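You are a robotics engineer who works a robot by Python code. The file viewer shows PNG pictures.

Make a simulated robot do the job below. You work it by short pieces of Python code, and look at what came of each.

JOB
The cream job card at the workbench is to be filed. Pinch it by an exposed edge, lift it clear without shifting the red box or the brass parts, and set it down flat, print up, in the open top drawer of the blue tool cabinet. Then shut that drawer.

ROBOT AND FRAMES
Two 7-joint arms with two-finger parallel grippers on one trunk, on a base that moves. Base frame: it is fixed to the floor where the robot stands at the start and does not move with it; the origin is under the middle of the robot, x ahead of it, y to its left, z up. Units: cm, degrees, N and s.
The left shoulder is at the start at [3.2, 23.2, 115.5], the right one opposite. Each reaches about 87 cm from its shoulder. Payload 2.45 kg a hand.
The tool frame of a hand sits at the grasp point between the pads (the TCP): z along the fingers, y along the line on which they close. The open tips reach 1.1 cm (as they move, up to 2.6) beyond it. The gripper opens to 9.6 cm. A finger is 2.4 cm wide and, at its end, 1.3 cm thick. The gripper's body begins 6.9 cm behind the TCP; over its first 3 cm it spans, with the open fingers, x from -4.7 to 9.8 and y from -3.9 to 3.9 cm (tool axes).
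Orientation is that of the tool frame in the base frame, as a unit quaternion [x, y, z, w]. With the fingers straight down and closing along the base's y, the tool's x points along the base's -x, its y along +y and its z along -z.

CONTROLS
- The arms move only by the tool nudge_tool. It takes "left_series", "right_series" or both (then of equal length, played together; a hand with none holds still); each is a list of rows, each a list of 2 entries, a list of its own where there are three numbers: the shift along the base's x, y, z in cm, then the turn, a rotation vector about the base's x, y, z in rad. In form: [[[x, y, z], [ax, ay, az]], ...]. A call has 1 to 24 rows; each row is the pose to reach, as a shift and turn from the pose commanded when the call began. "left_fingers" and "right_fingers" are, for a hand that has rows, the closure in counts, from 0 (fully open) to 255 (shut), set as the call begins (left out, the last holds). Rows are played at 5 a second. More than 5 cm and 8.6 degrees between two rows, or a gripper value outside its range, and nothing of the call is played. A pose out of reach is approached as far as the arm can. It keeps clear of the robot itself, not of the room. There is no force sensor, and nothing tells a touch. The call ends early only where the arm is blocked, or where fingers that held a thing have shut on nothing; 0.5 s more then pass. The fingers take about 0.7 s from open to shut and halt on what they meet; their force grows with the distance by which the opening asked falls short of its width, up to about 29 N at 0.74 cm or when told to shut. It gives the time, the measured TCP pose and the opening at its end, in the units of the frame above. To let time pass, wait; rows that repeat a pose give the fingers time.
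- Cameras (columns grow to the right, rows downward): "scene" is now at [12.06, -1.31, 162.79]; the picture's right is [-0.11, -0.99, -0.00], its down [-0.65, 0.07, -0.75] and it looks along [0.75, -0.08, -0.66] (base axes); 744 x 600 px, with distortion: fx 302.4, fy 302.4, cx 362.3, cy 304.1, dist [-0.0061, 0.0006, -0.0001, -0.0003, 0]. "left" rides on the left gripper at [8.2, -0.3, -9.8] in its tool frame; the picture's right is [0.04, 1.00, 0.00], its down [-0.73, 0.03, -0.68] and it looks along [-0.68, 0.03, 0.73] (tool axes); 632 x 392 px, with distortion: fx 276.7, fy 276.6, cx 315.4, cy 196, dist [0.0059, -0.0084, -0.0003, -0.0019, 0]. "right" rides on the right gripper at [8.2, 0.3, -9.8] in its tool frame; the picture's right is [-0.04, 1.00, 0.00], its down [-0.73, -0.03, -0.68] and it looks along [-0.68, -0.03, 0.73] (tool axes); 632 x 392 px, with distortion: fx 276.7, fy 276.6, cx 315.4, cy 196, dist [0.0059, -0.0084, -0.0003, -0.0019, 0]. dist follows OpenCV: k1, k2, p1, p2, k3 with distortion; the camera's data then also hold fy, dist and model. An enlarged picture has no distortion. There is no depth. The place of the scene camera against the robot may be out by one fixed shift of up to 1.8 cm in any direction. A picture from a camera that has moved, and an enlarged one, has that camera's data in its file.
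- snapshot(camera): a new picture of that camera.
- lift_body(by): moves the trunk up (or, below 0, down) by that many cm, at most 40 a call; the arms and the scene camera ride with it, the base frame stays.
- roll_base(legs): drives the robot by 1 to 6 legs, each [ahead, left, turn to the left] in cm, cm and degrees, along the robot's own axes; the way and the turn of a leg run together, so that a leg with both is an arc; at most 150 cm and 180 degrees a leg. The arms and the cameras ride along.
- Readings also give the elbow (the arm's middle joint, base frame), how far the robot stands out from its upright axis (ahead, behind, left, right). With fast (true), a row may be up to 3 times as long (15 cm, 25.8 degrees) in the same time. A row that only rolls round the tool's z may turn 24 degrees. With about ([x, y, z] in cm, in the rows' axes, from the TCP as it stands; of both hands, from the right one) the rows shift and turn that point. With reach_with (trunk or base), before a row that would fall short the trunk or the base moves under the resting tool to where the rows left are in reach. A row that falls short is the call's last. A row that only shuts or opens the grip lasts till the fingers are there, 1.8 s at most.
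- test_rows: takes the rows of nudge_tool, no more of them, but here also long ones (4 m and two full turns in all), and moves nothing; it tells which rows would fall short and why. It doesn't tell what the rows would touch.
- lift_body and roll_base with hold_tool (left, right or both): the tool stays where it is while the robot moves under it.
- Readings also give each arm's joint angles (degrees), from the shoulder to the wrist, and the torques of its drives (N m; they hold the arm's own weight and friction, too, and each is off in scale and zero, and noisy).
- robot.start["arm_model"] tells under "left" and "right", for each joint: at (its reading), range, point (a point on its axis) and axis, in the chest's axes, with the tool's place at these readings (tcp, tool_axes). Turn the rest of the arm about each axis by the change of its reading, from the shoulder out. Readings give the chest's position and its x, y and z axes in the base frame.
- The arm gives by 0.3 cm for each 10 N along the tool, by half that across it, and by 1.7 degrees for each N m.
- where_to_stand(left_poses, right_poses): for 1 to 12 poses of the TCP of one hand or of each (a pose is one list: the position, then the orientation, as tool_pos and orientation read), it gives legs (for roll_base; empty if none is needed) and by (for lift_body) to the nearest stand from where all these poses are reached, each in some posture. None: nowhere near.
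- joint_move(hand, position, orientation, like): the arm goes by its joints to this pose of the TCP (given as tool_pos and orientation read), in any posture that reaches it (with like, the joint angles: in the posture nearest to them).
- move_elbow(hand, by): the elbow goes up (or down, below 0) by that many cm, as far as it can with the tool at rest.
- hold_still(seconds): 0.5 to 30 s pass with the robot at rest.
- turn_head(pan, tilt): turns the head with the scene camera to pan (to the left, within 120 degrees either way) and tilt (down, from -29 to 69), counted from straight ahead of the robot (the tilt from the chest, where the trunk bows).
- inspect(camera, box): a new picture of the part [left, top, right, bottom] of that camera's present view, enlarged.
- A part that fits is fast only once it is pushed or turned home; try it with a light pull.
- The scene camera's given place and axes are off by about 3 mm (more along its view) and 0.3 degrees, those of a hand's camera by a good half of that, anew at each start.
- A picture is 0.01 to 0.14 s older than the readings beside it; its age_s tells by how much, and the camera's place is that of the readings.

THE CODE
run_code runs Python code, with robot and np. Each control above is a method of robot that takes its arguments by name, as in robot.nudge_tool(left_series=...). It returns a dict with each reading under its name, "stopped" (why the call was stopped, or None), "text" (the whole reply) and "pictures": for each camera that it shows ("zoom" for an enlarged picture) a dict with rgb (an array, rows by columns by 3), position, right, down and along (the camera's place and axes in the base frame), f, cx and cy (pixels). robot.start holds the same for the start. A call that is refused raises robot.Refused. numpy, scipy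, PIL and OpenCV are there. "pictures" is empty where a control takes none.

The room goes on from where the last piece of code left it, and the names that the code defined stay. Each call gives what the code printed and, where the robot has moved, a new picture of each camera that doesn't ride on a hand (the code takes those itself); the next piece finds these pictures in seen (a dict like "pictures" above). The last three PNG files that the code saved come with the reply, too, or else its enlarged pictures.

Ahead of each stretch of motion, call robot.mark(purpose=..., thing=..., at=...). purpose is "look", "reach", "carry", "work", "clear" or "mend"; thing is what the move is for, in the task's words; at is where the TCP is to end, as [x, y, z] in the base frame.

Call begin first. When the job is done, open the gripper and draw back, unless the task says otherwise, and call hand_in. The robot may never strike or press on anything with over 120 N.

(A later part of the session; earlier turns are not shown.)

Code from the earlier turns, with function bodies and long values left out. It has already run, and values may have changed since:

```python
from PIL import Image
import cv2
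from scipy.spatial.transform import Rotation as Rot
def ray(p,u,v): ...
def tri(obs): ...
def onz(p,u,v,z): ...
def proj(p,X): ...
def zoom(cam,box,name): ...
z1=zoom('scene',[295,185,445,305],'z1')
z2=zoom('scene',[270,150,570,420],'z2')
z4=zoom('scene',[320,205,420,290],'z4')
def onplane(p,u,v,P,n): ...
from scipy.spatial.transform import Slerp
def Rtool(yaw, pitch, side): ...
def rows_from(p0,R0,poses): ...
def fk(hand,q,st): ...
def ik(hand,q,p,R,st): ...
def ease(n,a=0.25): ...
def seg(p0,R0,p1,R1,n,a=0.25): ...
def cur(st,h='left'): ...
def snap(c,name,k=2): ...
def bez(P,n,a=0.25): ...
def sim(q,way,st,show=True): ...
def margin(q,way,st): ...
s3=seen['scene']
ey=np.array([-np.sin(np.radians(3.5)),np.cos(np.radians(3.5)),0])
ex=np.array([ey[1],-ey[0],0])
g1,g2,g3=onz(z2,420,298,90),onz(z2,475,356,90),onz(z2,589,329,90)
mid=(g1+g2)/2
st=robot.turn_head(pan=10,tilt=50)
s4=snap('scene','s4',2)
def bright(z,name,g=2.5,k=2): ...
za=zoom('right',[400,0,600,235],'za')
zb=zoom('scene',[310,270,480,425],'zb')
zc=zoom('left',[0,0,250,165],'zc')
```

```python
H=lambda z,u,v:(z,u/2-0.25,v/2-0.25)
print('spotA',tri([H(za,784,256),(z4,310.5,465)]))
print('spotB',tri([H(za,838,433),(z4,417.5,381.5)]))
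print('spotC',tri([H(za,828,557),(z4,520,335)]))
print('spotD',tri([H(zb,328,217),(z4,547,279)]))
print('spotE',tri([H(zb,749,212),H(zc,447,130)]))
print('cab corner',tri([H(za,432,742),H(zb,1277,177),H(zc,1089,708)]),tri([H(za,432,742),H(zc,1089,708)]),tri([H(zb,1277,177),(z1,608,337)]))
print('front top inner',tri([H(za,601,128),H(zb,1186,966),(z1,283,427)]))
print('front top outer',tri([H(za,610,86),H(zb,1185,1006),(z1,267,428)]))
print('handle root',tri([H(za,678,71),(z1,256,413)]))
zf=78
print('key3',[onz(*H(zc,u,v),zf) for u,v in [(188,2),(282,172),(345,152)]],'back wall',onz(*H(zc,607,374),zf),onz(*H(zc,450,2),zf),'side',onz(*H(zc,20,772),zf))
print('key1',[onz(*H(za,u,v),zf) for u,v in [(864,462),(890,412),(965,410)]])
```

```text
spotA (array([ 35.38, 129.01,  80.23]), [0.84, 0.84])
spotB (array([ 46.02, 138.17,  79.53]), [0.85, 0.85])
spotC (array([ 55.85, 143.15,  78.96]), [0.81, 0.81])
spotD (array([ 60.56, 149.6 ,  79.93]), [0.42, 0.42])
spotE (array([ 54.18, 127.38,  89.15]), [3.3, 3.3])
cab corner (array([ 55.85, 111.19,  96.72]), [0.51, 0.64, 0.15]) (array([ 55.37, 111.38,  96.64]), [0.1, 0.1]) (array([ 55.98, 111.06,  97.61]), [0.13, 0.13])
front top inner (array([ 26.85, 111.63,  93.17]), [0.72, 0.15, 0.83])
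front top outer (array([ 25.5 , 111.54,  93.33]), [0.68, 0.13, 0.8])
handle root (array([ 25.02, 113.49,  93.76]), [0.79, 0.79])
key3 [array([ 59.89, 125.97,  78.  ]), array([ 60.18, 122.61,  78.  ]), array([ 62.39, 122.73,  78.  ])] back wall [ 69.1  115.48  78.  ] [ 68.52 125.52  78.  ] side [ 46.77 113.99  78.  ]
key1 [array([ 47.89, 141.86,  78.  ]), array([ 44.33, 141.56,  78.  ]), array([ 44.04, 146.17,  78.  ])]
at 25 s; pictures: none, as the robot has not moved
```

```python
LC=15.45
SK=Rot.from_euler('y',-3.6,degrees=True)
def tool_from_far(F,Rc): return np.array(F)-LC*Rc.as_matrix()[:,2],Rc*SK
def far_from_tool(p,R): Rc=R*SK.inv();return p+LC*Rc.as_matrix()[:,2],Rc
p0,R0=cur(st);F0,Rc0=far_from_tool(p0,R0);print(F0)
Rc1=Rtool(3.5,40,1);F1=np.array([53,127.8,82.8]);n=16
Fs=bez([F0,[48,125,99],[47,127.5,89],F1],n);sl=Slerp([0,1],Rot.concatenate([Rc0,Rc1]))
poses=[tool_from_far(F,sl(min(1,t*1.05))) for F,t in zip(Fs,ease(n))]
q=st['left_joint angles']
for (p,R),F in zip(poses,Fs):
    q,e,pts=ik('left',q,p,R,st);print(F.round(1),p.round(1),'wrist',pts[5].round(1),'elbow',pts[3].round(),q.round())
rows=rows_from(p0,R0,poses);t=robot.test_rows(left_series=rows);print(t['text'])
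if 'every row' in t['text']:
    robot.mark(purpose='carry',thing='cream job card into the open top drawer',at=[44.3,127.3,88.8])
    st=robot.nudge_tool(left_series=rows);print(st['text'])
    l6=snap('left','l6',2);bright(l6,'l6',1.4)
    zd=zoom('right',[400,0,600,235],'zd');bright(zd,'zd',1.3)
    ze=zoom('scene',[310,270,480,425],'ze');bright(ze,'ze',1.3)
```

```text
[ 50.40369027 123.56685238 107.93847207]
[ 50.3 123.6 107.7] [ 35.  121.6 107.9] wrist [ 14.4 120.1 108.1] elbow [ 14. 141. 132.] [ 126.   -8. -131.  115. -151.   96. -129.]
[ 50.1 123.7 106.9] [ 34.8 121.7 107.4] wrist [ 14.2 120.4 108.1] elbow [ 14. 141. 132.] [ 126.   -7. -131.  116. -150.   95. -129.]
[ 49.8 124.  105.5] [ 34.5 122.  106.7] wrist [ 13.9 120.7 108.1] elbow [ 14. 142. 132.] [ 126.   -7. -130.  117. -150.   94. -129.]
[ 49.4 124.3 103.7] [ 34.2 122.5 105.6] wrist [ 13.7 121.3 108.2] elbow [ 14. 143. 132.] [ 125.   -5. -130.  118. -149.   92. -129.]
[ 49.  124.7 101.5] [ 33.9 123.  104.4] wrist [ 13.6 121.9 108.2] elbow [ 14. 144. 132.] [ 125.   -4. -130.  119. -148.   90. -129.]
[ 48.7 125.1  99.3] [ 33.8 123.5 103.1] wrist [ 13.8 122.6 108.1] elbow [ 15. 144. 131.] [ 124.   -2. -130.  119. -147.   87. -130.]
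[ 48.6 125.6  97.1] [ 33.9 124.  101.8] wrist [ 14.2 123.3 108.1] elbow [ 15. 145. 131.] [ 123.   -1. -130.  119. -147.   84. -131.]
[ 48.5 126.   94.9] [ 34.2 124.6 100.5] wrist [ 14.9 124.  107.9] elbow [ 15. 146. 131.] [ 123.    1. -131.  119. -146.   81. -132.]
[ 48.7 126.4  92.8] [ 34.7 125.1  99.2] wrist [ 15.9 124.7 107.8] elbow [ 15. 147. 130.] [ 122.    2. -131.  118. -145.   77. -134.]
[ 49.  126.8  90.6] [ 35.4 125.6  97.9] wrist [ 17.2 125.4 107.6] elbow [ 15. 148. 130.] [ 121.    4. -132.  117. -144.   73. -136.]
[ 49.6 127.2  88.5] [ 36.5 126.1  96.5] wrist [ 18.8 126.  107.3] elbow [ 15. 149. 129.] [ 120.    5. -132.  114. -143.   68. -138.]
[ 50.4 127.5  86.4] [ 37.8 126.5  95.3] wrist [ 20.9 126.6 107.1] elbow [ 16. 150. 129.] [ 119.    6. -133.  111. -141.   63. -141.]
[ 51.4 127.6  84.7] [ 39.3 126.9  94.3] wrist [ 23.  127.1 107. ] elbow [ 16. 150. 128.] [ 118.    6. -133.  107. -138.   58. -145.]
[ 52.3 127.7  83.6] [ 40.4 127.   93.6] wrist [ 24.6 127.4 106.8] elbow [ 16. 150. 128.] [ 117.    6. -134.  104. -136.   54. -148.]
[ 52.8 127.8  83. ] [ 41.  127.1  92.9] wrist [ 25.1 127.4 106.2] elbow [ 16. 150. 127.] [ 116.    6. -134.  102. -136.   54. -148.]
[ 53.  127.8  82.8] [ 41.2 127.1  92.7] wrist [ 25.3 127.4 106. ] elbow [ 16. 150. 127.] [ 116.    6. -134.  102. -137.   53. -148.]
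every row is in reach
time_s: 28.4
left_tool_pos: [41.21, 127.09, 92.68]
left_orientation: [0.629, 0.651, 0.29, 0.311]
left_opening: 0.04
left_joint angles: [116.7, 5.8, -134.4, 102.8, -136.7, 53.8, -147.1]
left_joint torques: [19.9, 2.91, 6.27, -1.75, -0.79, 0.37, 0.08]
left_elbow: [15.88, 149.91, 127.2]
right_tool_pos: [26.57, 96.89, 119.77]
right_orientation: [-0.038, 0.999, 0.001, -0.001]
right_opening: 9.64
right_joint angles: [-16.1, 138.0, 36.2, 101.9, 135.1, -87.5, 34.5]
right_joint torques: [16.61, 7.78, 6.58, -5.0, -0.06, -0.07, -0.05]
right_elbow: [-0.08, 79.07, 139.9]
left joints allow a turn about the tool's z of: [40.0, -360.0]
trunk travel left (down, up): [-32.3, 24.4]
robot x, y, heading: [-17.52, 122.68, 4.0]
stands out: [61.8, 29.3, 31.3, 53.3]
chest position: [-15.92, 122.61, 115.42]
chest axes: [[0.9954, 0.0736, -0.062], [-0.0737, 0.9973, 0.0018], [0.0619, 0.0028, 0.9981]]
head pan, tilt: [10.0, 50.0]
zd (389, 632, 3) 451.7
ze (603, 744, 3) 1173.6
at 28 s; pictures: scene, l6.png, zd.png, ze.png
```

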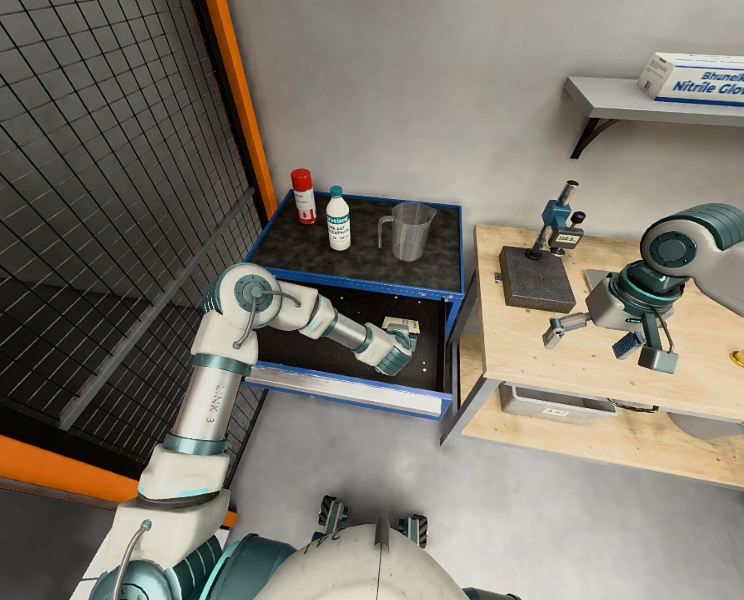

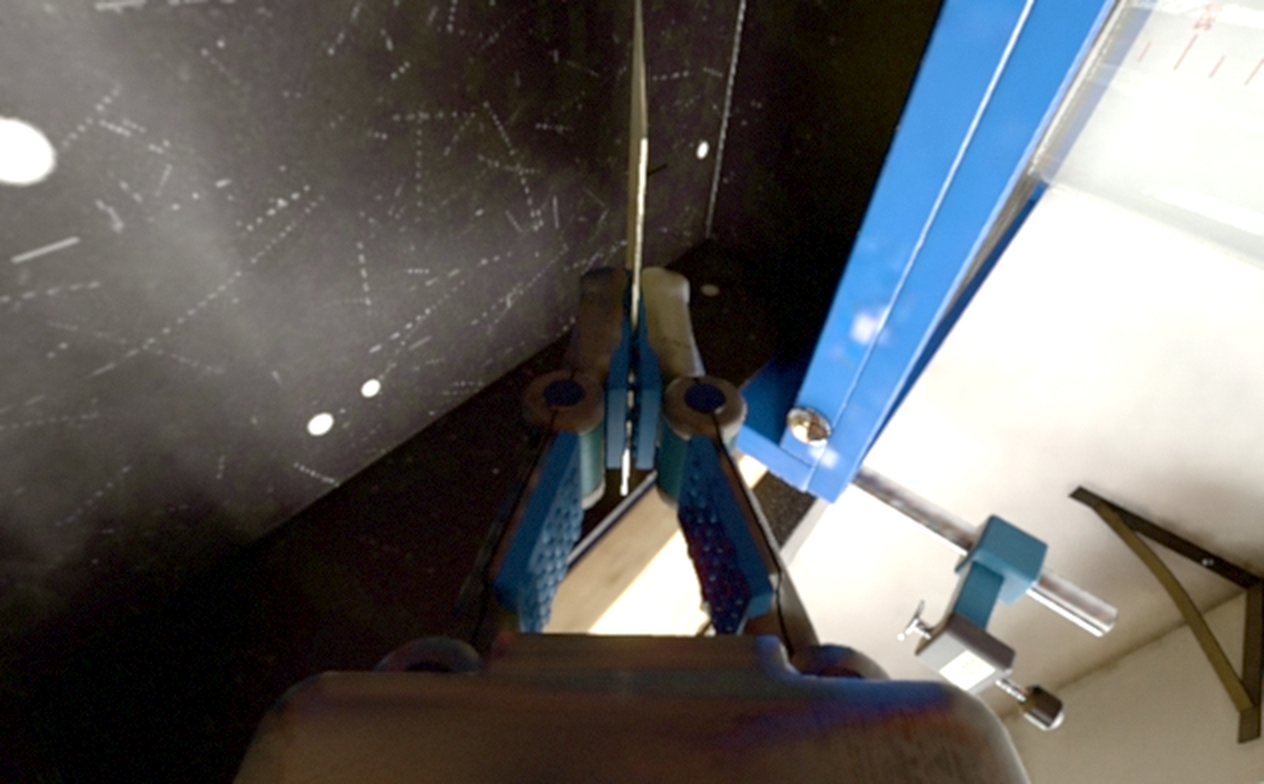

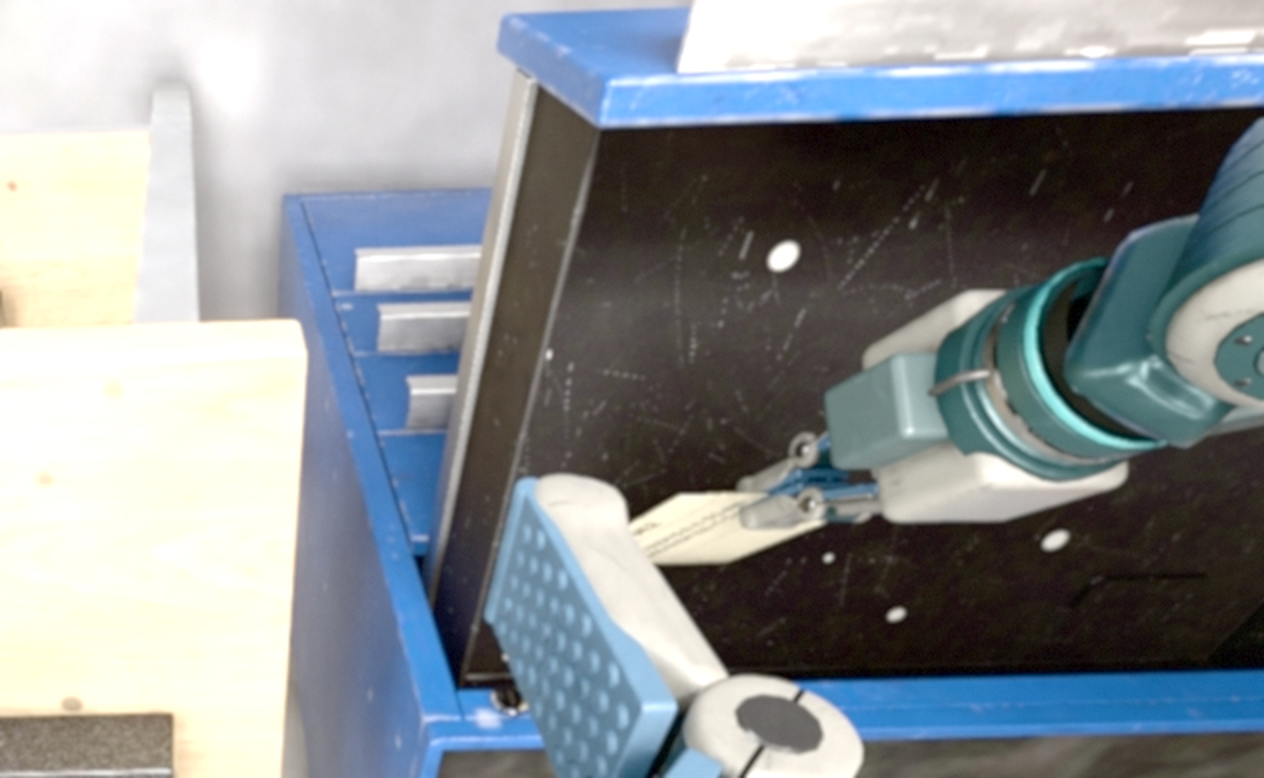

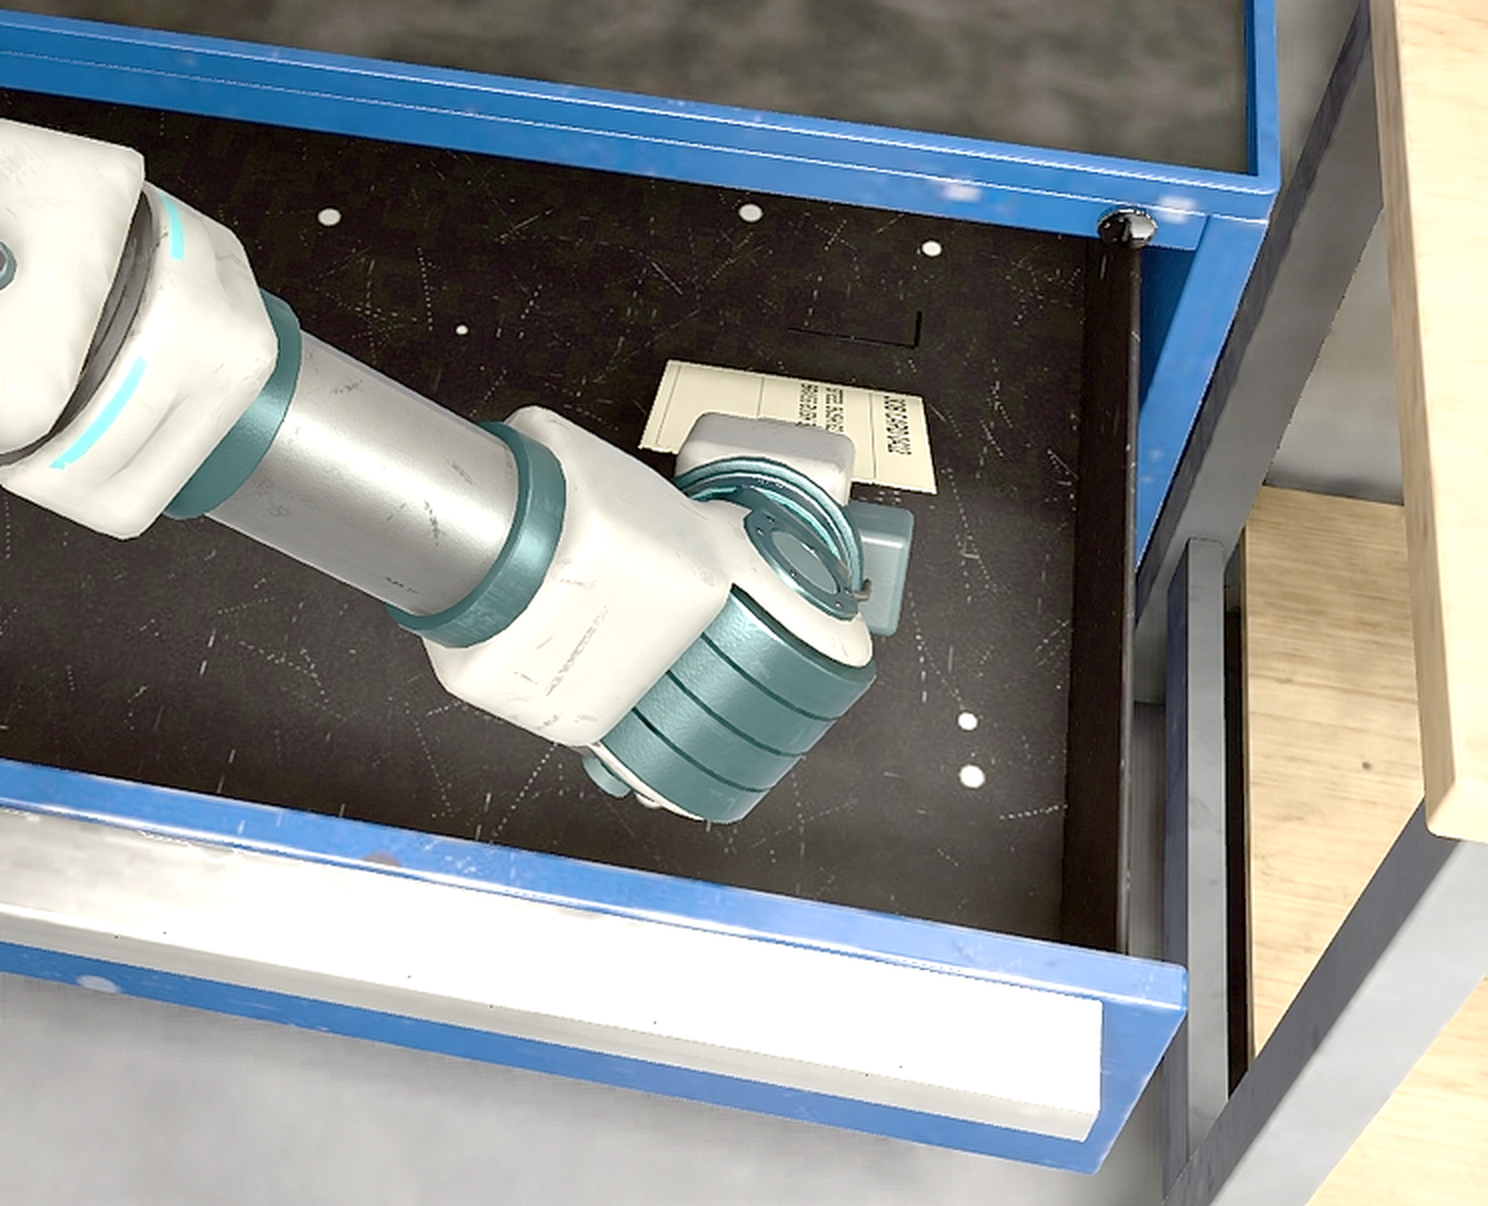

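```python
def cen(p,u,v,r=5):
    g=p['rgb'].astype(float).mean(2);u,v=int(round(u)),int(round(v))
    w=g[v-r:v+r+1,u-r:u+r+1];w=np.clip(w-(w.max()+np.median(w))/2*0.9,0,None);yy,xx=np.mgrid[-r:r+1,-r:r+1]
    return (p,u+(w*xx).sum()/w.sum(),v+(w*yy).sum()/w.sum())
C=lambda p,u,v,r=6:cen(*H(p,u,v),r)
print('back spot L-L',tri([C(zc,447,130,14),C(l6,702,150)]),'L-S',tri([C(ze,932,248,9),C(l6,702,150)]))
print('spot1',tri([C(ze,967,721,9),C(l6,371,388,8)]))
print('spot2',tri([C(ze,972,777,9),C(l6,320,424,9)]))
print('spotA L-R',tri([C(zd,784,256,12),H(l6,12,151)]))
print('spotC S-R',tri([C(zd,828,557),C(ze,461,330)]),'D',tri([C(zd,896,614),C(ze,329,217,9)]))
print('corner',tri([H(zc,1089,708),H(l6,834,502)]),'lock',tri([H(zc,932,550),H(l6,811,428)]))
print('back corner',tri([H(zc,607,374),H(l6,708,238)]),'wall spot',tri([H(zc,648,447),H(l6,709,290)]))
print('key3 tip',tri([H(zc,345,152),H(l6,666,167)]),tri([H(ze,919,312),H(l6,666,167)]))
p,R=cur(st);F,Rc=far_from_tool(p,R);M=Rc.as_matrix();print(F)
FL=F+4.95*M[:,0];FR=F-5.55*M[:,0]
print('FL',FL,tri([H(zd,724,563),H(ze,667,360)]),proj(ze,FL)*2,proj(ze,FR)*2,proj(zd,FL)*2,proj(l6,FL)*2,proj(l6,FR)*2)
print('NR',FR-14.8*M[:,2],tri([H(zd,678,492),H(ze,936,493)]),tri([H(l6,624,494),H(ze,936,493)]))
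```

```text
back spot L-L (array([ 63.21, 123.26,  80.36]), [0.11, 0.11]) L-S (array([ 65.66, 122.35,  79.03]), [0.03, 0.03])
spot1 (array([ 40.82, 118.04,  79.78]), [0.44, 0.44])
spot2 (array([ 38.42, 117.65,  79.9 ]), [0.46, 0.46])
spotA L-R (array([ 34.65, 129.47,  79.33]), [0.16, 0.16])
spotC S-R (array([ 54.54, 141.8 ,  80.1 ]), [0.37, 0.37]) D (array([ 59.42, 149.35,  80.08]), [0.39, 0.39])
corner (array([ 54.54, 111.98,  97.11]), [0.08, 0.08]) lock (array([ 53.47, 116.68,  94.62]), [0.16, 0.16])
back corner (array([ 65.51, 116.65,  80.58]), [0.15, 0.15]) wall spot (array([ 60.67, 116.18,  84.1 ]), [0.08, 0.08])
key3 tip (array([ 59.23, 123.3 ,  80.6 ]), [0.09, 0.09]) (array([ 61.53, 122.37,  79.24]), [0.11, 0.11])
[ 53.06085537 127.84867207  82.79647109]
FL [ 52.74492632 132.78857983  82.79684955] (array([ 52.81, 132.41,  83.24]), [0.28, 0.28]) [655.62882974 371.87909904] [906.9135037  408.69848632] [726.42876264 562.06786861] [635.21061748 -33.24851777] [626.13971069 230.05702677]
NR [ 42.06280316 121.58323378  92.26376377] (array([ 41.87, 121.11,  92.77]), [0.42, 0.42]) (array([ 42.18, 121.08,  92.6 ]), [0.27, 0.27])
at 28 s; pictures: none, as the robot has not moved
```

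```python
from scipy.optimize import least_squares
zf1=zoom('left',[0,40,70,110],'zf1');zf2=zoom('left',[140,170,210,230],'zf2');zf3=zoom('left',[295,45,385,160],'zf3')
def P2(zp,p,u,v):
    o,d=ray(*H(p,u,v));return proj(zp,o+30*d)
def blob(z,uv):
    g=z['rgb'].astype(float).mean(2);u,v=int(uv[0]),int(uv[1]);th=(g[v,u]+np.median(g[max(v-60,0):v+60,max(u-60,0):u+160]))/2
    n,lab,stt,ce=cv2.connectedComponentsWithStats((g>th).astype('uint8'));k=lab[v,u];print(stt[k]);return (z,*ce[k])
oA=blob(zf1,P2(zf1,l6,30,151));o1=blob(zf2,P2(zf2,l6,371,388));o2=blob(zf2,P2(zf2,l6,320,424));oB=blob(zf3,P2(zf3,l6,702,150))
bright(zf3,'zf3',1.5)
pose1=(np.array([35.24,121.29,108.03]),Rot.from_quat([0.482,0.519,0.517,0.481]));pose2=cur(st)
floorpts=[[('l',C(zc,447,130,14)),('l',oB),('s',C(ze,932,248,9))],[('s',C(ze,967,721,9)),('l',o1)],[('s',C(ze,972,777,9)),('l',o2)],[('r',C(zd,784,256,12)),('l',H(l6,12,151))],[('r',C(zd,828,557)),('s',C(ze,461,330))],[('r',C(zd,896,614)),('s',C(ze,329,217,9))]]
other=[[('l',H(zc,1089,708)),('l',H(l6,834,502)),('s',H(ze,1279,190)),('r',H(zd,428,738))],[('r',H(zd,601,128)),('s',H(ze,1186,966))],[('r',H(zd,678,71)),('s',H(ze,1102,1000))],[('l',H(zc,345,152)),('l',H(l6,666,167)),('s',H(ze,919,312))]]
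cardobs=[(pose1,'FR','s',H(zb,1147,14)),(pose1,'NL','s',H(zb,804,349)),(pose1,'NR','s',H(zb,1180,381)),(pose1,'NL','r',H(za,1141,582)),(pose1,'NR','r',H(za,779,610)),
(pose2,'FL','s',H(ze,667,360)),(pose2,'FR','s',H(ze,923,396)),(pose2,'NL','s',H(ze,639,447)),(pose2,'NR','s',H(ze,936,493)),(pose2,'FL','r',H(zd,724,563)),(pose2,'NR','r',H(zd,678,492)),(pose2,'NR','l',H(l6,624,494)),(pose2,'NL','l',H(l6,644,137))]
def cardpt(cp,k):
    v=np.array([5.25 if k[1]=='L' else -5.25,0,7.4 if k[0]=='F' else -7.4]);return Rot.from_euler('y',cp[2],degrees=True).apply(v)+[cp[0],0,cp[1]]
def adj(p,e):
    B=np.c_[p['right'],p['down'],p['along']];B2=B@Rot.from_rotvec(np.radians(e[3:])).as_matrix()
    q={k:v for k,v in p.items()};q['position']=p['position']+B@e[:3];q['right'],q['down'],q['along']=B2.T;return q
def res(x):
    E={'s':x[:6],'l':x[6:12],'r':x[12:18]};cp=x[18:21];zf=x[21];r=[]
    r+=list(E['s']/[1,1,1,.3,.3,.3])+list(E['l']/[.18,.18,.25,.18,.18,.18])+list(E['r']/[.25,.25,.3,.25,.25,.25])
    def ob(c,o,X):
        p=adj(o[0],E[c]);d=np.linalg.norm(X-p['position']);s=np.hypot(0.8,p['f']*np.hypot(0.06/d,0.0012));return list((proj(p,X)-o[1:])/s)
    i=22
    for f in floorpts:
        X=np.r_[x[i:i+2],zf];i+=2
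        for c,o in f:r+=ob(c,o,X)
    for f in other:
        X=x[i:i+3];i+=3
        for c,o in f:r+=ob(c,o,X)
    for (p,R),k,c,o in cardobs:r+=ob(c,o,p+R.apply(cardpt(cp,k)))
    return np.array(r)
x0=np.r_[np.zeros(18),0.2,8,3.6,79.7,np.concatenate([tri([o for c,o in f])[0][:2] for f in floorpts]),np.concatenate([tri([o for c,o in f])[0] for f in other])]
so=least_squares(res,x0,loss='soft_l1');x=so.x;cov=np.linalg.inv(so.jac.T@so.jac)
np.set_printoptions(suppress=True,linewidth=160)
print(x[:18].reshape(3,6).round(2));print('card',x[18:21].round(2),'floor',x[21].round(2),'+-',np.sqrt(cov[21,21]).round(2));print(x[34:].reshape(-1,3).round(2));print(res(x).round(1))
print({k:cardpt(x[18:21],k).round(2) for k in('FL','FR','NL','NR')})
```

```text
zf1 (389, 632, 3) 1508.3
zf2 (389, 632, 3) 1799.4
zf3 (389, 632, 3) 937.5
[    0   117   212   160 26394]
[ 356  131   53   49 1872]
[ 182  240   77   64 3505]
[347  88  15  26 269]
[[ 0.47  0.47  0.19 -0.09 -0.7   0.01]
 [-0.05 -0.16  0.31 -0.03 -0.03 -0.07]
 [ 0.06  0.08  0.55  0.05  0.69 -0.03]]
card [0.38 7.54 3.93] floor 79.98 +- 0.15
[[ 55.03 111.63  96.85]
 [ 26.32 112.11  93.1 ]
 [ 24.61 114.37  92.76]
 [ 59.66 123.14  80.3 ]]
[ 0.5  0.5  0.2 -0.3 -2.3  0.  -0.3 -0.9  1.2 -0.1 -0.2 -0.4  0.2  0.3  1.8  0.2  2.8 -0.1  0.3 -0.  -0.6 -0.5  0.6  0.2 -0.  -0.  -0.   0.  -0.1 -0.1  0.
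  0.1  0.6 -0.1  0.2  0.1 -0.1 -0.1 -0.1 -0.  -0.2  0.  -0.3  0.1 -0.4  1.1 -0.6 -0.1 -0.4 -0.8  0.7  2.  -0.3 -0.7 -0.2 -1.4  0.   0.1  0.   0.1  0.1 -0.1
  0.1 -0.1  0.3  0.5  0.6  0.1  0.6  0.4  0.8  0.1 -1.8 -0.2 -0.3  0.2  0.1 -0.1 -0.6  0.1 -0.8  0.3 -0.7 -0.   0.5 -1.4  1.5  1.   0.2  0.2  0.1 -0.7]
{'FL': array([ 6.12,  0.  , 14.56]), 'FR': array([-4.35,  0.  , 15.28]), 'NL': array([ 5.11,  0.  , -0.21]), 'NR': array([-5.37,  0.  ,  0.51])}
at 28 s; pictures: zf1.png, zf2.png, zf3.png
```

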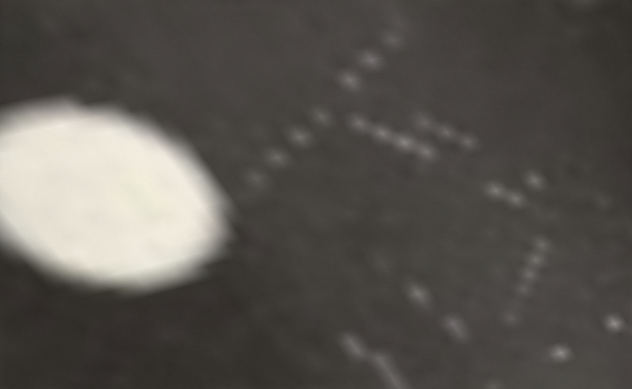

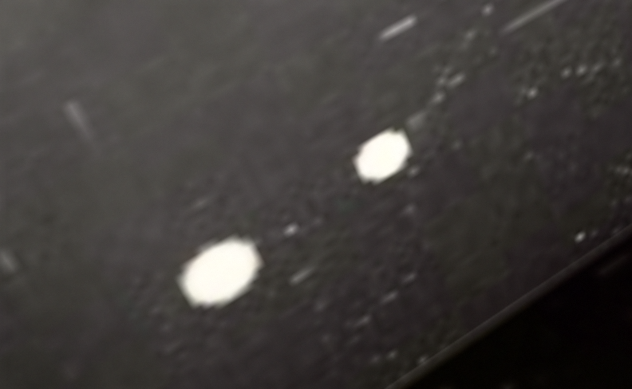

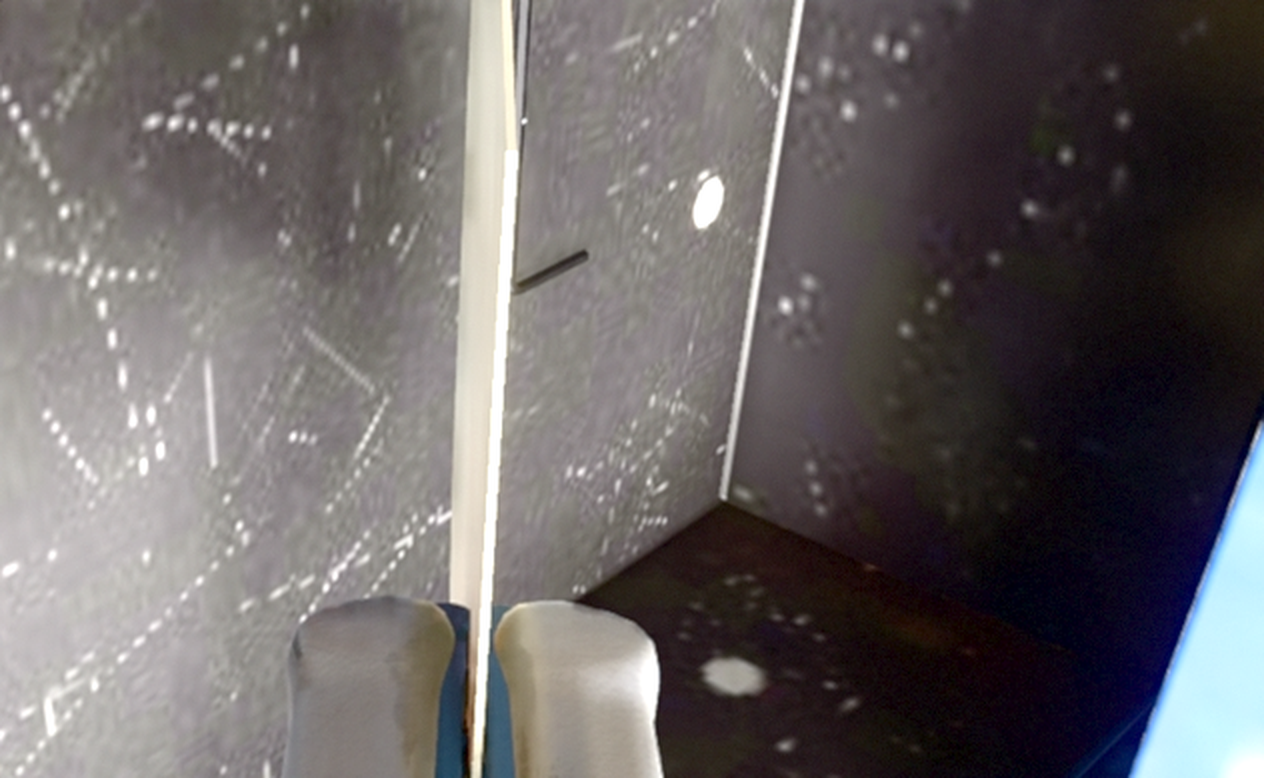

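```python
LC=15.0
Ecal={'s':x[:6].copy(),'l':x[6:12].copy(),'r':x[12:18].copy()}
p0,R0=cur(st);F0,Rc0=far_from_tool(p0,R0);Ft=np.array([54.3,127.95,80.1])
rows=[[[float(v) for v in (Ft-F0)*t],[0,0,0]] for t in ease(6,0.4)]
robot.mark(purpose='carry',thing='cream job card onto the drawer floor',at=(p0+Ft-F0).round(1).tolist())
st=robot.nudge_tool(left_series=rows);print(st['text']);print(far_from_tool(*cur(st))[0])
l7=snap('left','l7',2);bright(l7,'l7',1.4)
zg3=zoom('left',[295,45,385,160],'zg3');bright(zg3,'zg3',1.5)
zg=zoom('right',[400,0,600,235],'zg');bright(zg,'zg',1.3)
```

```text
time_s: 29.9
left_tool_pos: [42.64, 127.14, 89.79]
left_orientation: [0.629, 0.651, 0.291, 0.31]
left_opening: 0.04
left_joint angles: [112.4, 4.6, -135.7, 97.9, -139.5, 52.3, -146.7]
left_joint torques: [20.3, 2.42, 5.77, -2.0, -0.76, 0.38, 0.1]
left_elbow: [16.91, 149.27, 124.81]
right_tool_pos: [26.57, 96.89, 119.77]
right_orientation: [-0.038, 0.999, 0.001, -0.001]
right_opening: 9.64
right_joint angles: [-16.1, 138.0, 36.2, 101.9, 135.1, -87.5, 34.6]
right_joint torques: [16.39, 8.11, 6.64, -4.97, -0.08, -0.06, -0.04]
right_elbow: [-0.08, 79.07, 139.9]
left joints allow a turn about the tool's z of: [30.0, -360.0]
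trunk travel left (down, up): [-32.3, 24.4]
robot x, y, heading: [-17.52, 122.68, 4.0]
stands out: [63.3, 29.2, 30.4, 53.4]
chest position: [-15.91, 122.61, 115.42]
chest axes: [[0.9954, 0.0736, -0.062], [-0.0737, 0.9973, 0.0019], [0.062, 0.0027, 0.9981]]
head pan, tilt: [10.0, 50.0]
[ 54.14435454 127.91495763  80.19576906]
zg3 (389, 632, 3) 937.5
zg (389, 632, 3) 451.7
at 30 s; pictures: scene, l7.png, zg3.png, zg.png
```

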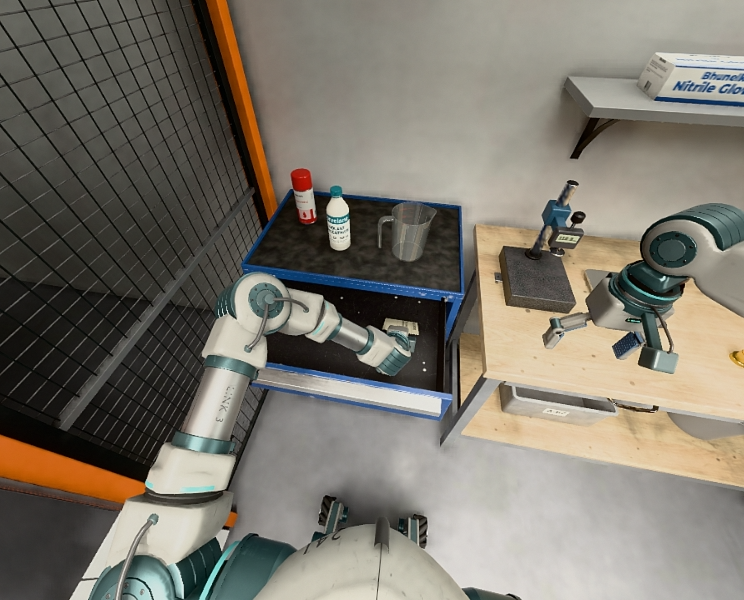

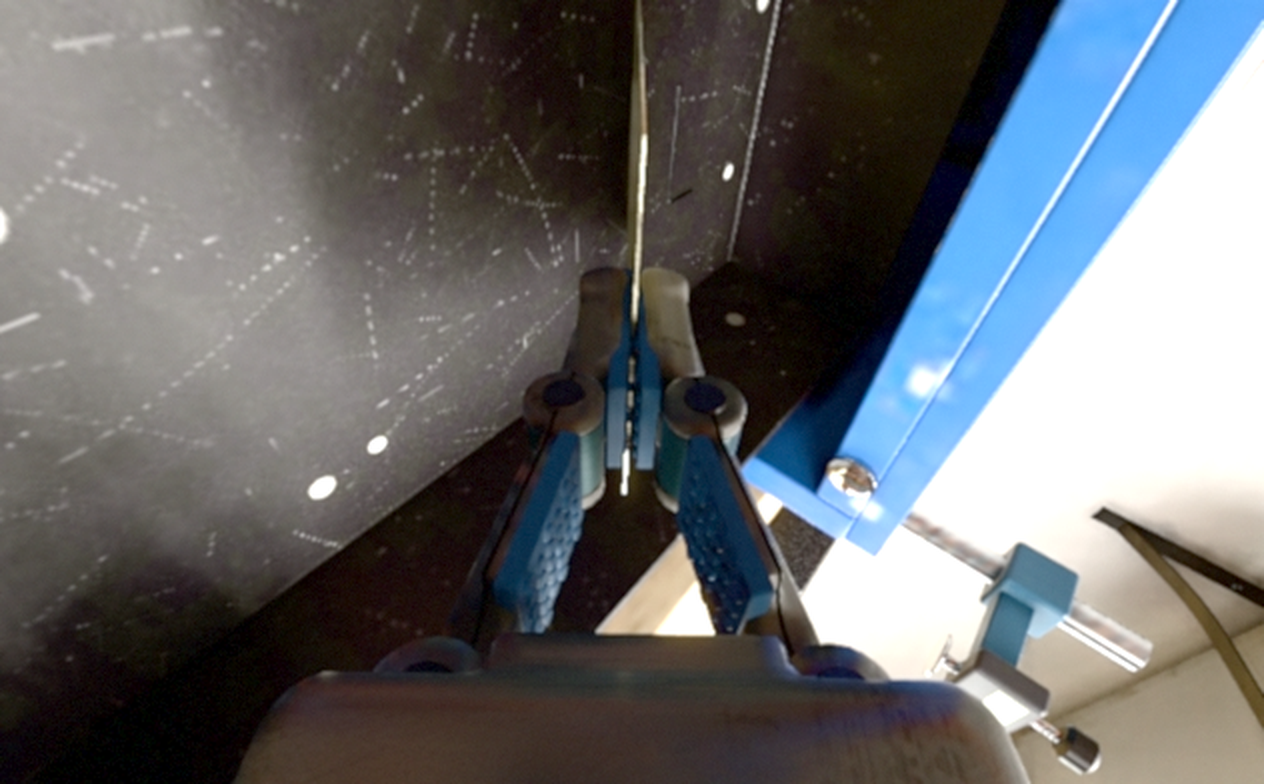

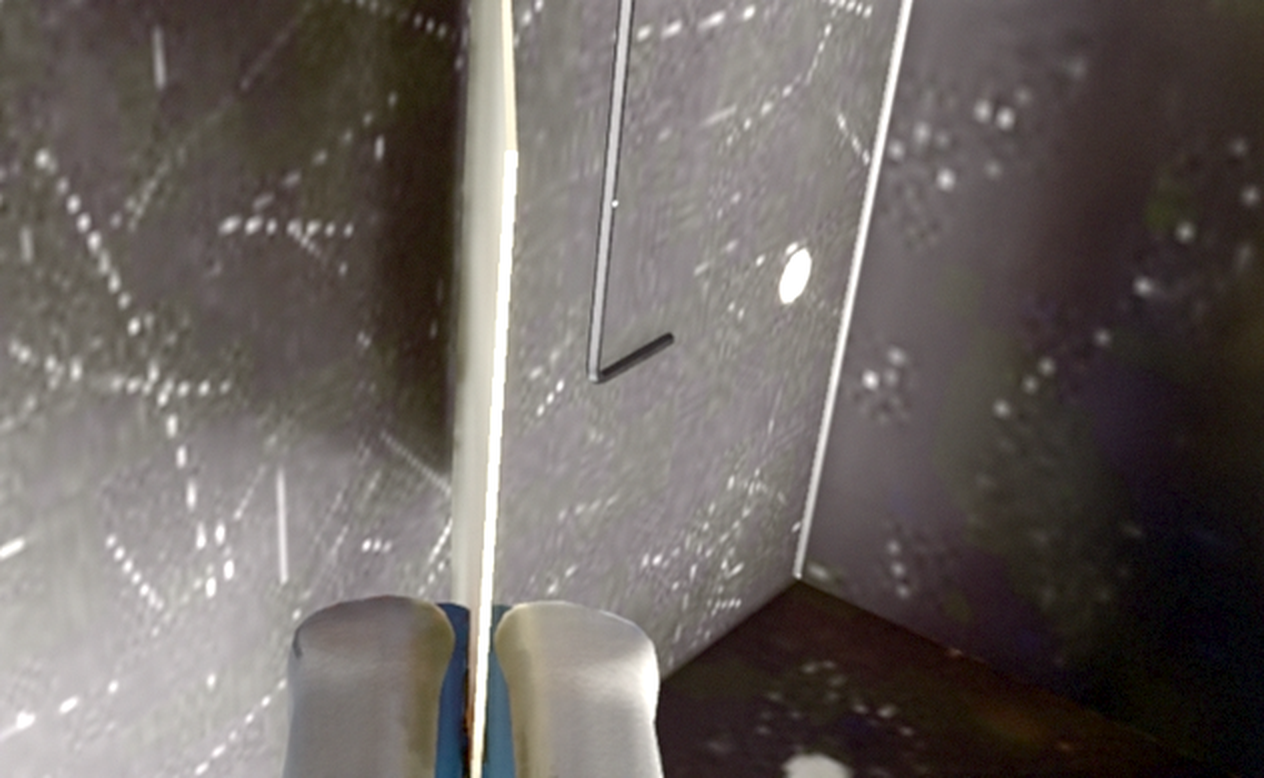

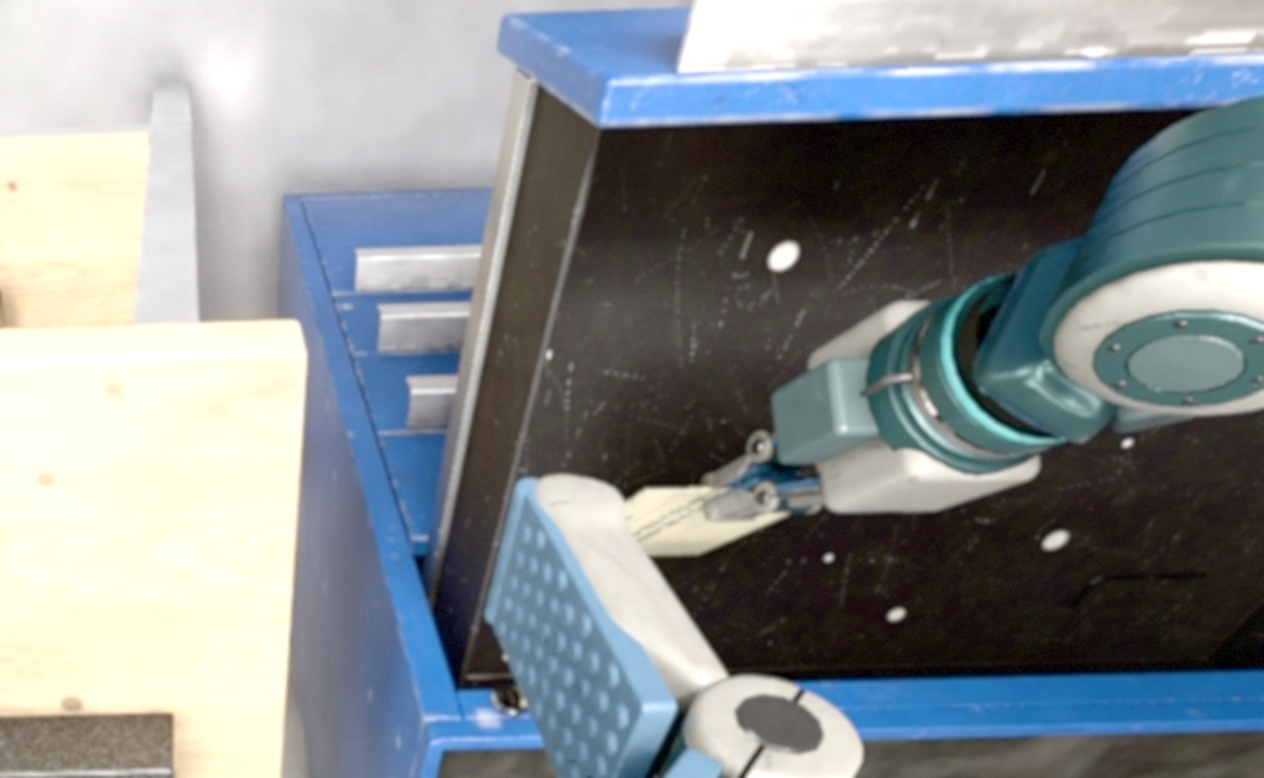

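```python
p0,R0=cur(st);F0,Rc0=far_from_tool(p0,R0);Ff=np.array([F0[0]+0.1,F0[1],80.0]);ez=np.array([0,0,1.])
def lay(phi,th,w=3.0,s=0.3):
    Rr=Rtool(3.5,th,1)*SK;M=Rr.as_matrix();E=Ff+14.8*(-np.cos(np.radians(phi))*ex+np.sin(np.radians(phi))*ez)
    return E+w/2*M[:,1]-s*M[:,2],Rr
print(p0,lay(34.8,40)[0],lay(12,53)[0])
pl,Rl=lay(12,53)
plan=[lay(34.8+(12-34.8)*t,40+13*t) for t in ease(9,0.35)]+[(pl-2.2*ex,Rtool(3.5,57,1)*SK),(pl-5*ex+[0,0,8],Rtool(3.5,57,1)*SK),(pl-10*ex+[0,0,16],Rtool(3.5,57,1)*SK)]
q=st['left_joint angles']
for p,R in plan:
    q,e,pts=ik('left',q,p,R,st);print(p.round(1),'wrist',pts[5].round(1),q.round())
print(robot.test_rows(left_series=rows_from(p0,R0,plan))['text'])
robot.mark(purpose='carry',thing='cream job card flat onto the drawer floor',at=pl.round(1).tolist())
st=robot.nudge_tool(left_series=[[[0,0,0],[0,0,0]]],left_fingers=175);print(st['left_tool_pos'],st['left_opening'],st['stopped'])
l8=snap('left','l8',2);bright(l8,'l8',1.4)
zh=zoom('right',[400,0,600,235],'zh');bright(zh,'zh',1.3)
```

```text
[ 42.64 127.14  89.79] [ 42.84631505 127.23669603  89.78808323] [ 40.8094885  127.11211838  84.21893343]
[ 42.8 127.2  89.7] wrist [ 27.  127.6 103. ] [ 112.    4. -136.   97. -139.   51. -148.]
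[ 42.5 127.2  89.2] wrist [ 27.  127.6 102.9] [ 112.    4. -136.   96. -138.   50. -148.]
[ 42.2 127.2  88.5] wrist [ 27.1 127.6 102.6] [ 111.    4. -136.   96. -136.   49. -149.]
[ 41.7 127.2  87.6] wrist [ 27.2 127.6 102.3] [ 111.    4. -136.   96. -134.   48. -151.]
[ 41.4 127.1  86.6] wrist [ 27.4 127.6 101.9] [ 110.    4. -136.   95. -131.   47. -152.]
[ 41.1 127.1  85.7] wrist [ 27.7 127.6 101.4] [ 110.    4. -137.   94. -129.   45. -154.]
[ 40.9 127.1  84.9] wrist [ 28.1 127.6 101. ] [ 109.    3. -137.   93. -126.   44. -156.]
[ 40.8 127.1  84.4] wrist [ 28.3 127.6 100.8] [ 109.    3. -137.   92. -125.   43. -157.]
[ 40.8 127.1  84.2] wrist [ 28.3 127.7 100.7] [ 109.    3. -137.   92. -125.   43. -158.]
[ 38.6 127.   84.2] wrist [ 27.3 127.6 101.5] [ 110.    4. -137.   95. -120.   43. -160.]
[ 35.8 126.8  92.2] wrist [ 24.5 127.4 109.5] [ 121.    7. -133.  105. -112.   46. -162.]
[ 30.8 126.5 100.2] wrist [ 19.5 127.1 117.5] [ 133.   10. -128.  116. -102.   51. -163.]
every row is in reach
[42.63, 127.12, 89.83] 2.99 None
zh (389, 632, 3) 451.7
at 31 s; pictures: scene, l8.png, zh.png
```

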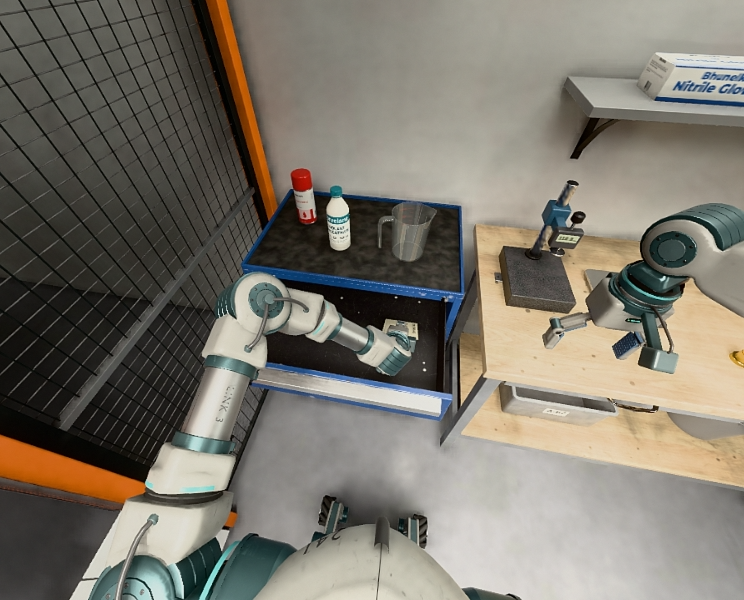

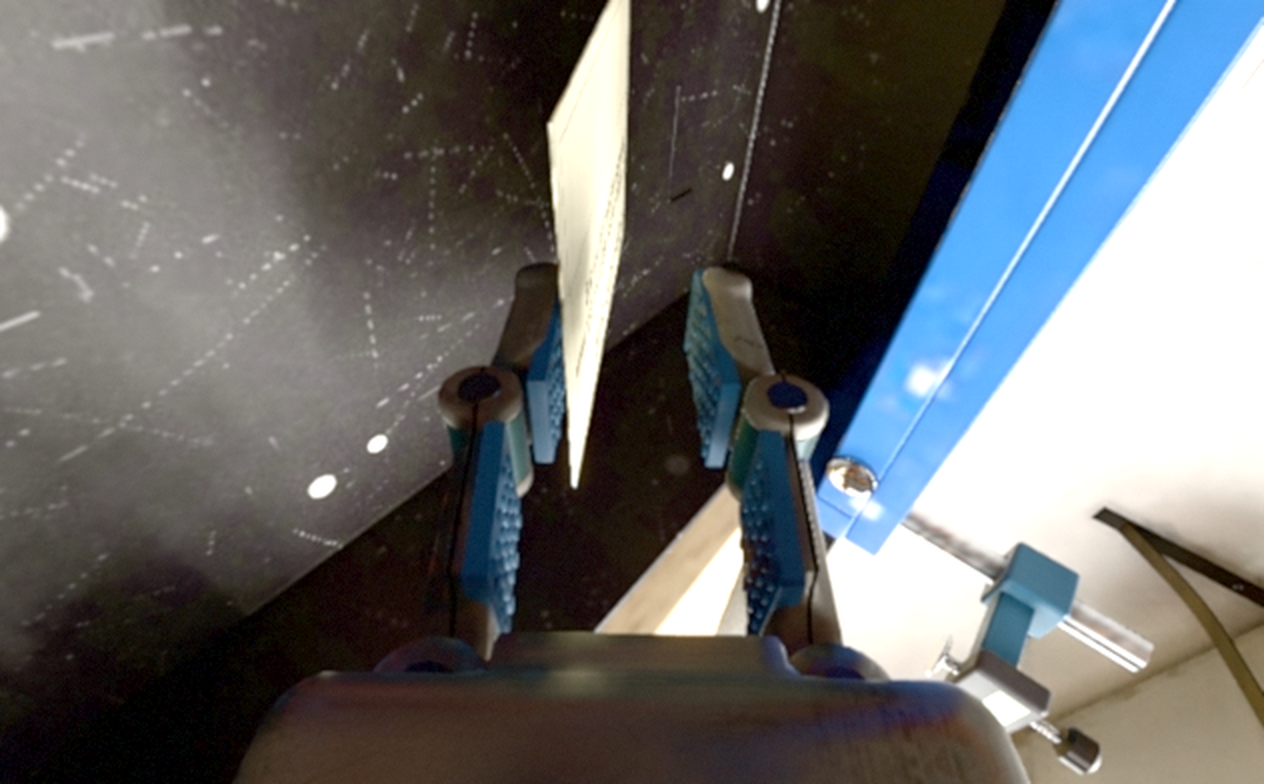

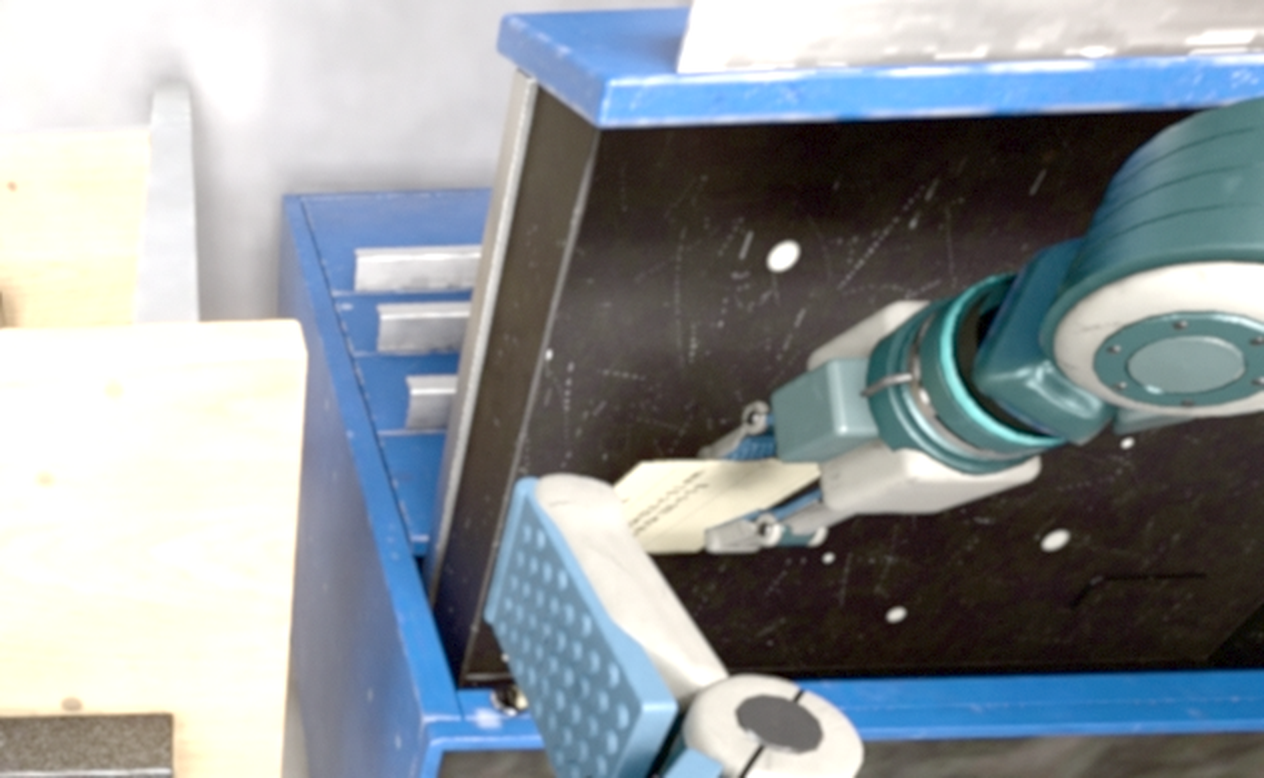

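```python
p0,R0=cur(st);pc=p0+[0.1,0,-0.08]
st=robot.nudge_tool(left_series=rows_from(pc,R0,plan[:9]));print(st['text'])
l9=snap('left','l9',2);bright(l9,'l9',1.4)
zi=zoom('right',[400,0,600,235],'zi');bright(zi,'zi',1.3)
```

```text
time_s: 32.8
left_tool_pos: [40.89, 127.13, 84.25]
left_orientation: [0.654, 0.686, 0.209, 0.239]
left_opening: 2.99
left_joint angles: [109.0, 3.8, -136.9, 92.9, -125.1, 43.5, -156.9]
left_joint torques: [21.43, 1.8, 6.25, -2.33, -0.65, -0.02, 0.06]
left_elbow: [17.62, 148.69, 122.53]
right_tool_pos: [26.57, 96.9, 119.77]
right_orientation: [-0.038, 0.999, 0.001, -0.001]
right_opening: 9.64
right_joint angles: [-16.1, 138.0, 36.2, 101.9, 135.1, -87.5, 34.6]
right_joint torques: [16.2, 8.2, 6.56, -4.9, -0.07, -0.06, -0.06]
right_elbow: [-0.08, 79.07, 139.9]
left joints allow a turn about the tool's z of: [20.0, -360.0]
trunk travel left (down, up): [-32.3, 24.4]
robot x, y, heading: [-17.52, 122.68, 4.0]
stands out: [62.5, 29.2, 30.2, 53.4]
chest position: [-15.91, 122.61, 115.42]
chest axes: [[0.9954, 0.0736, -0.062], [-0.0736, 0.9973, 0.0018], [0.062, 0.0027, 0.9981]]
head pan, tilt: [10.0, 50.0]
zi (389, 632, 3) 451.7
at 33 s; pictures: scene, l9.png, zi.png
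```

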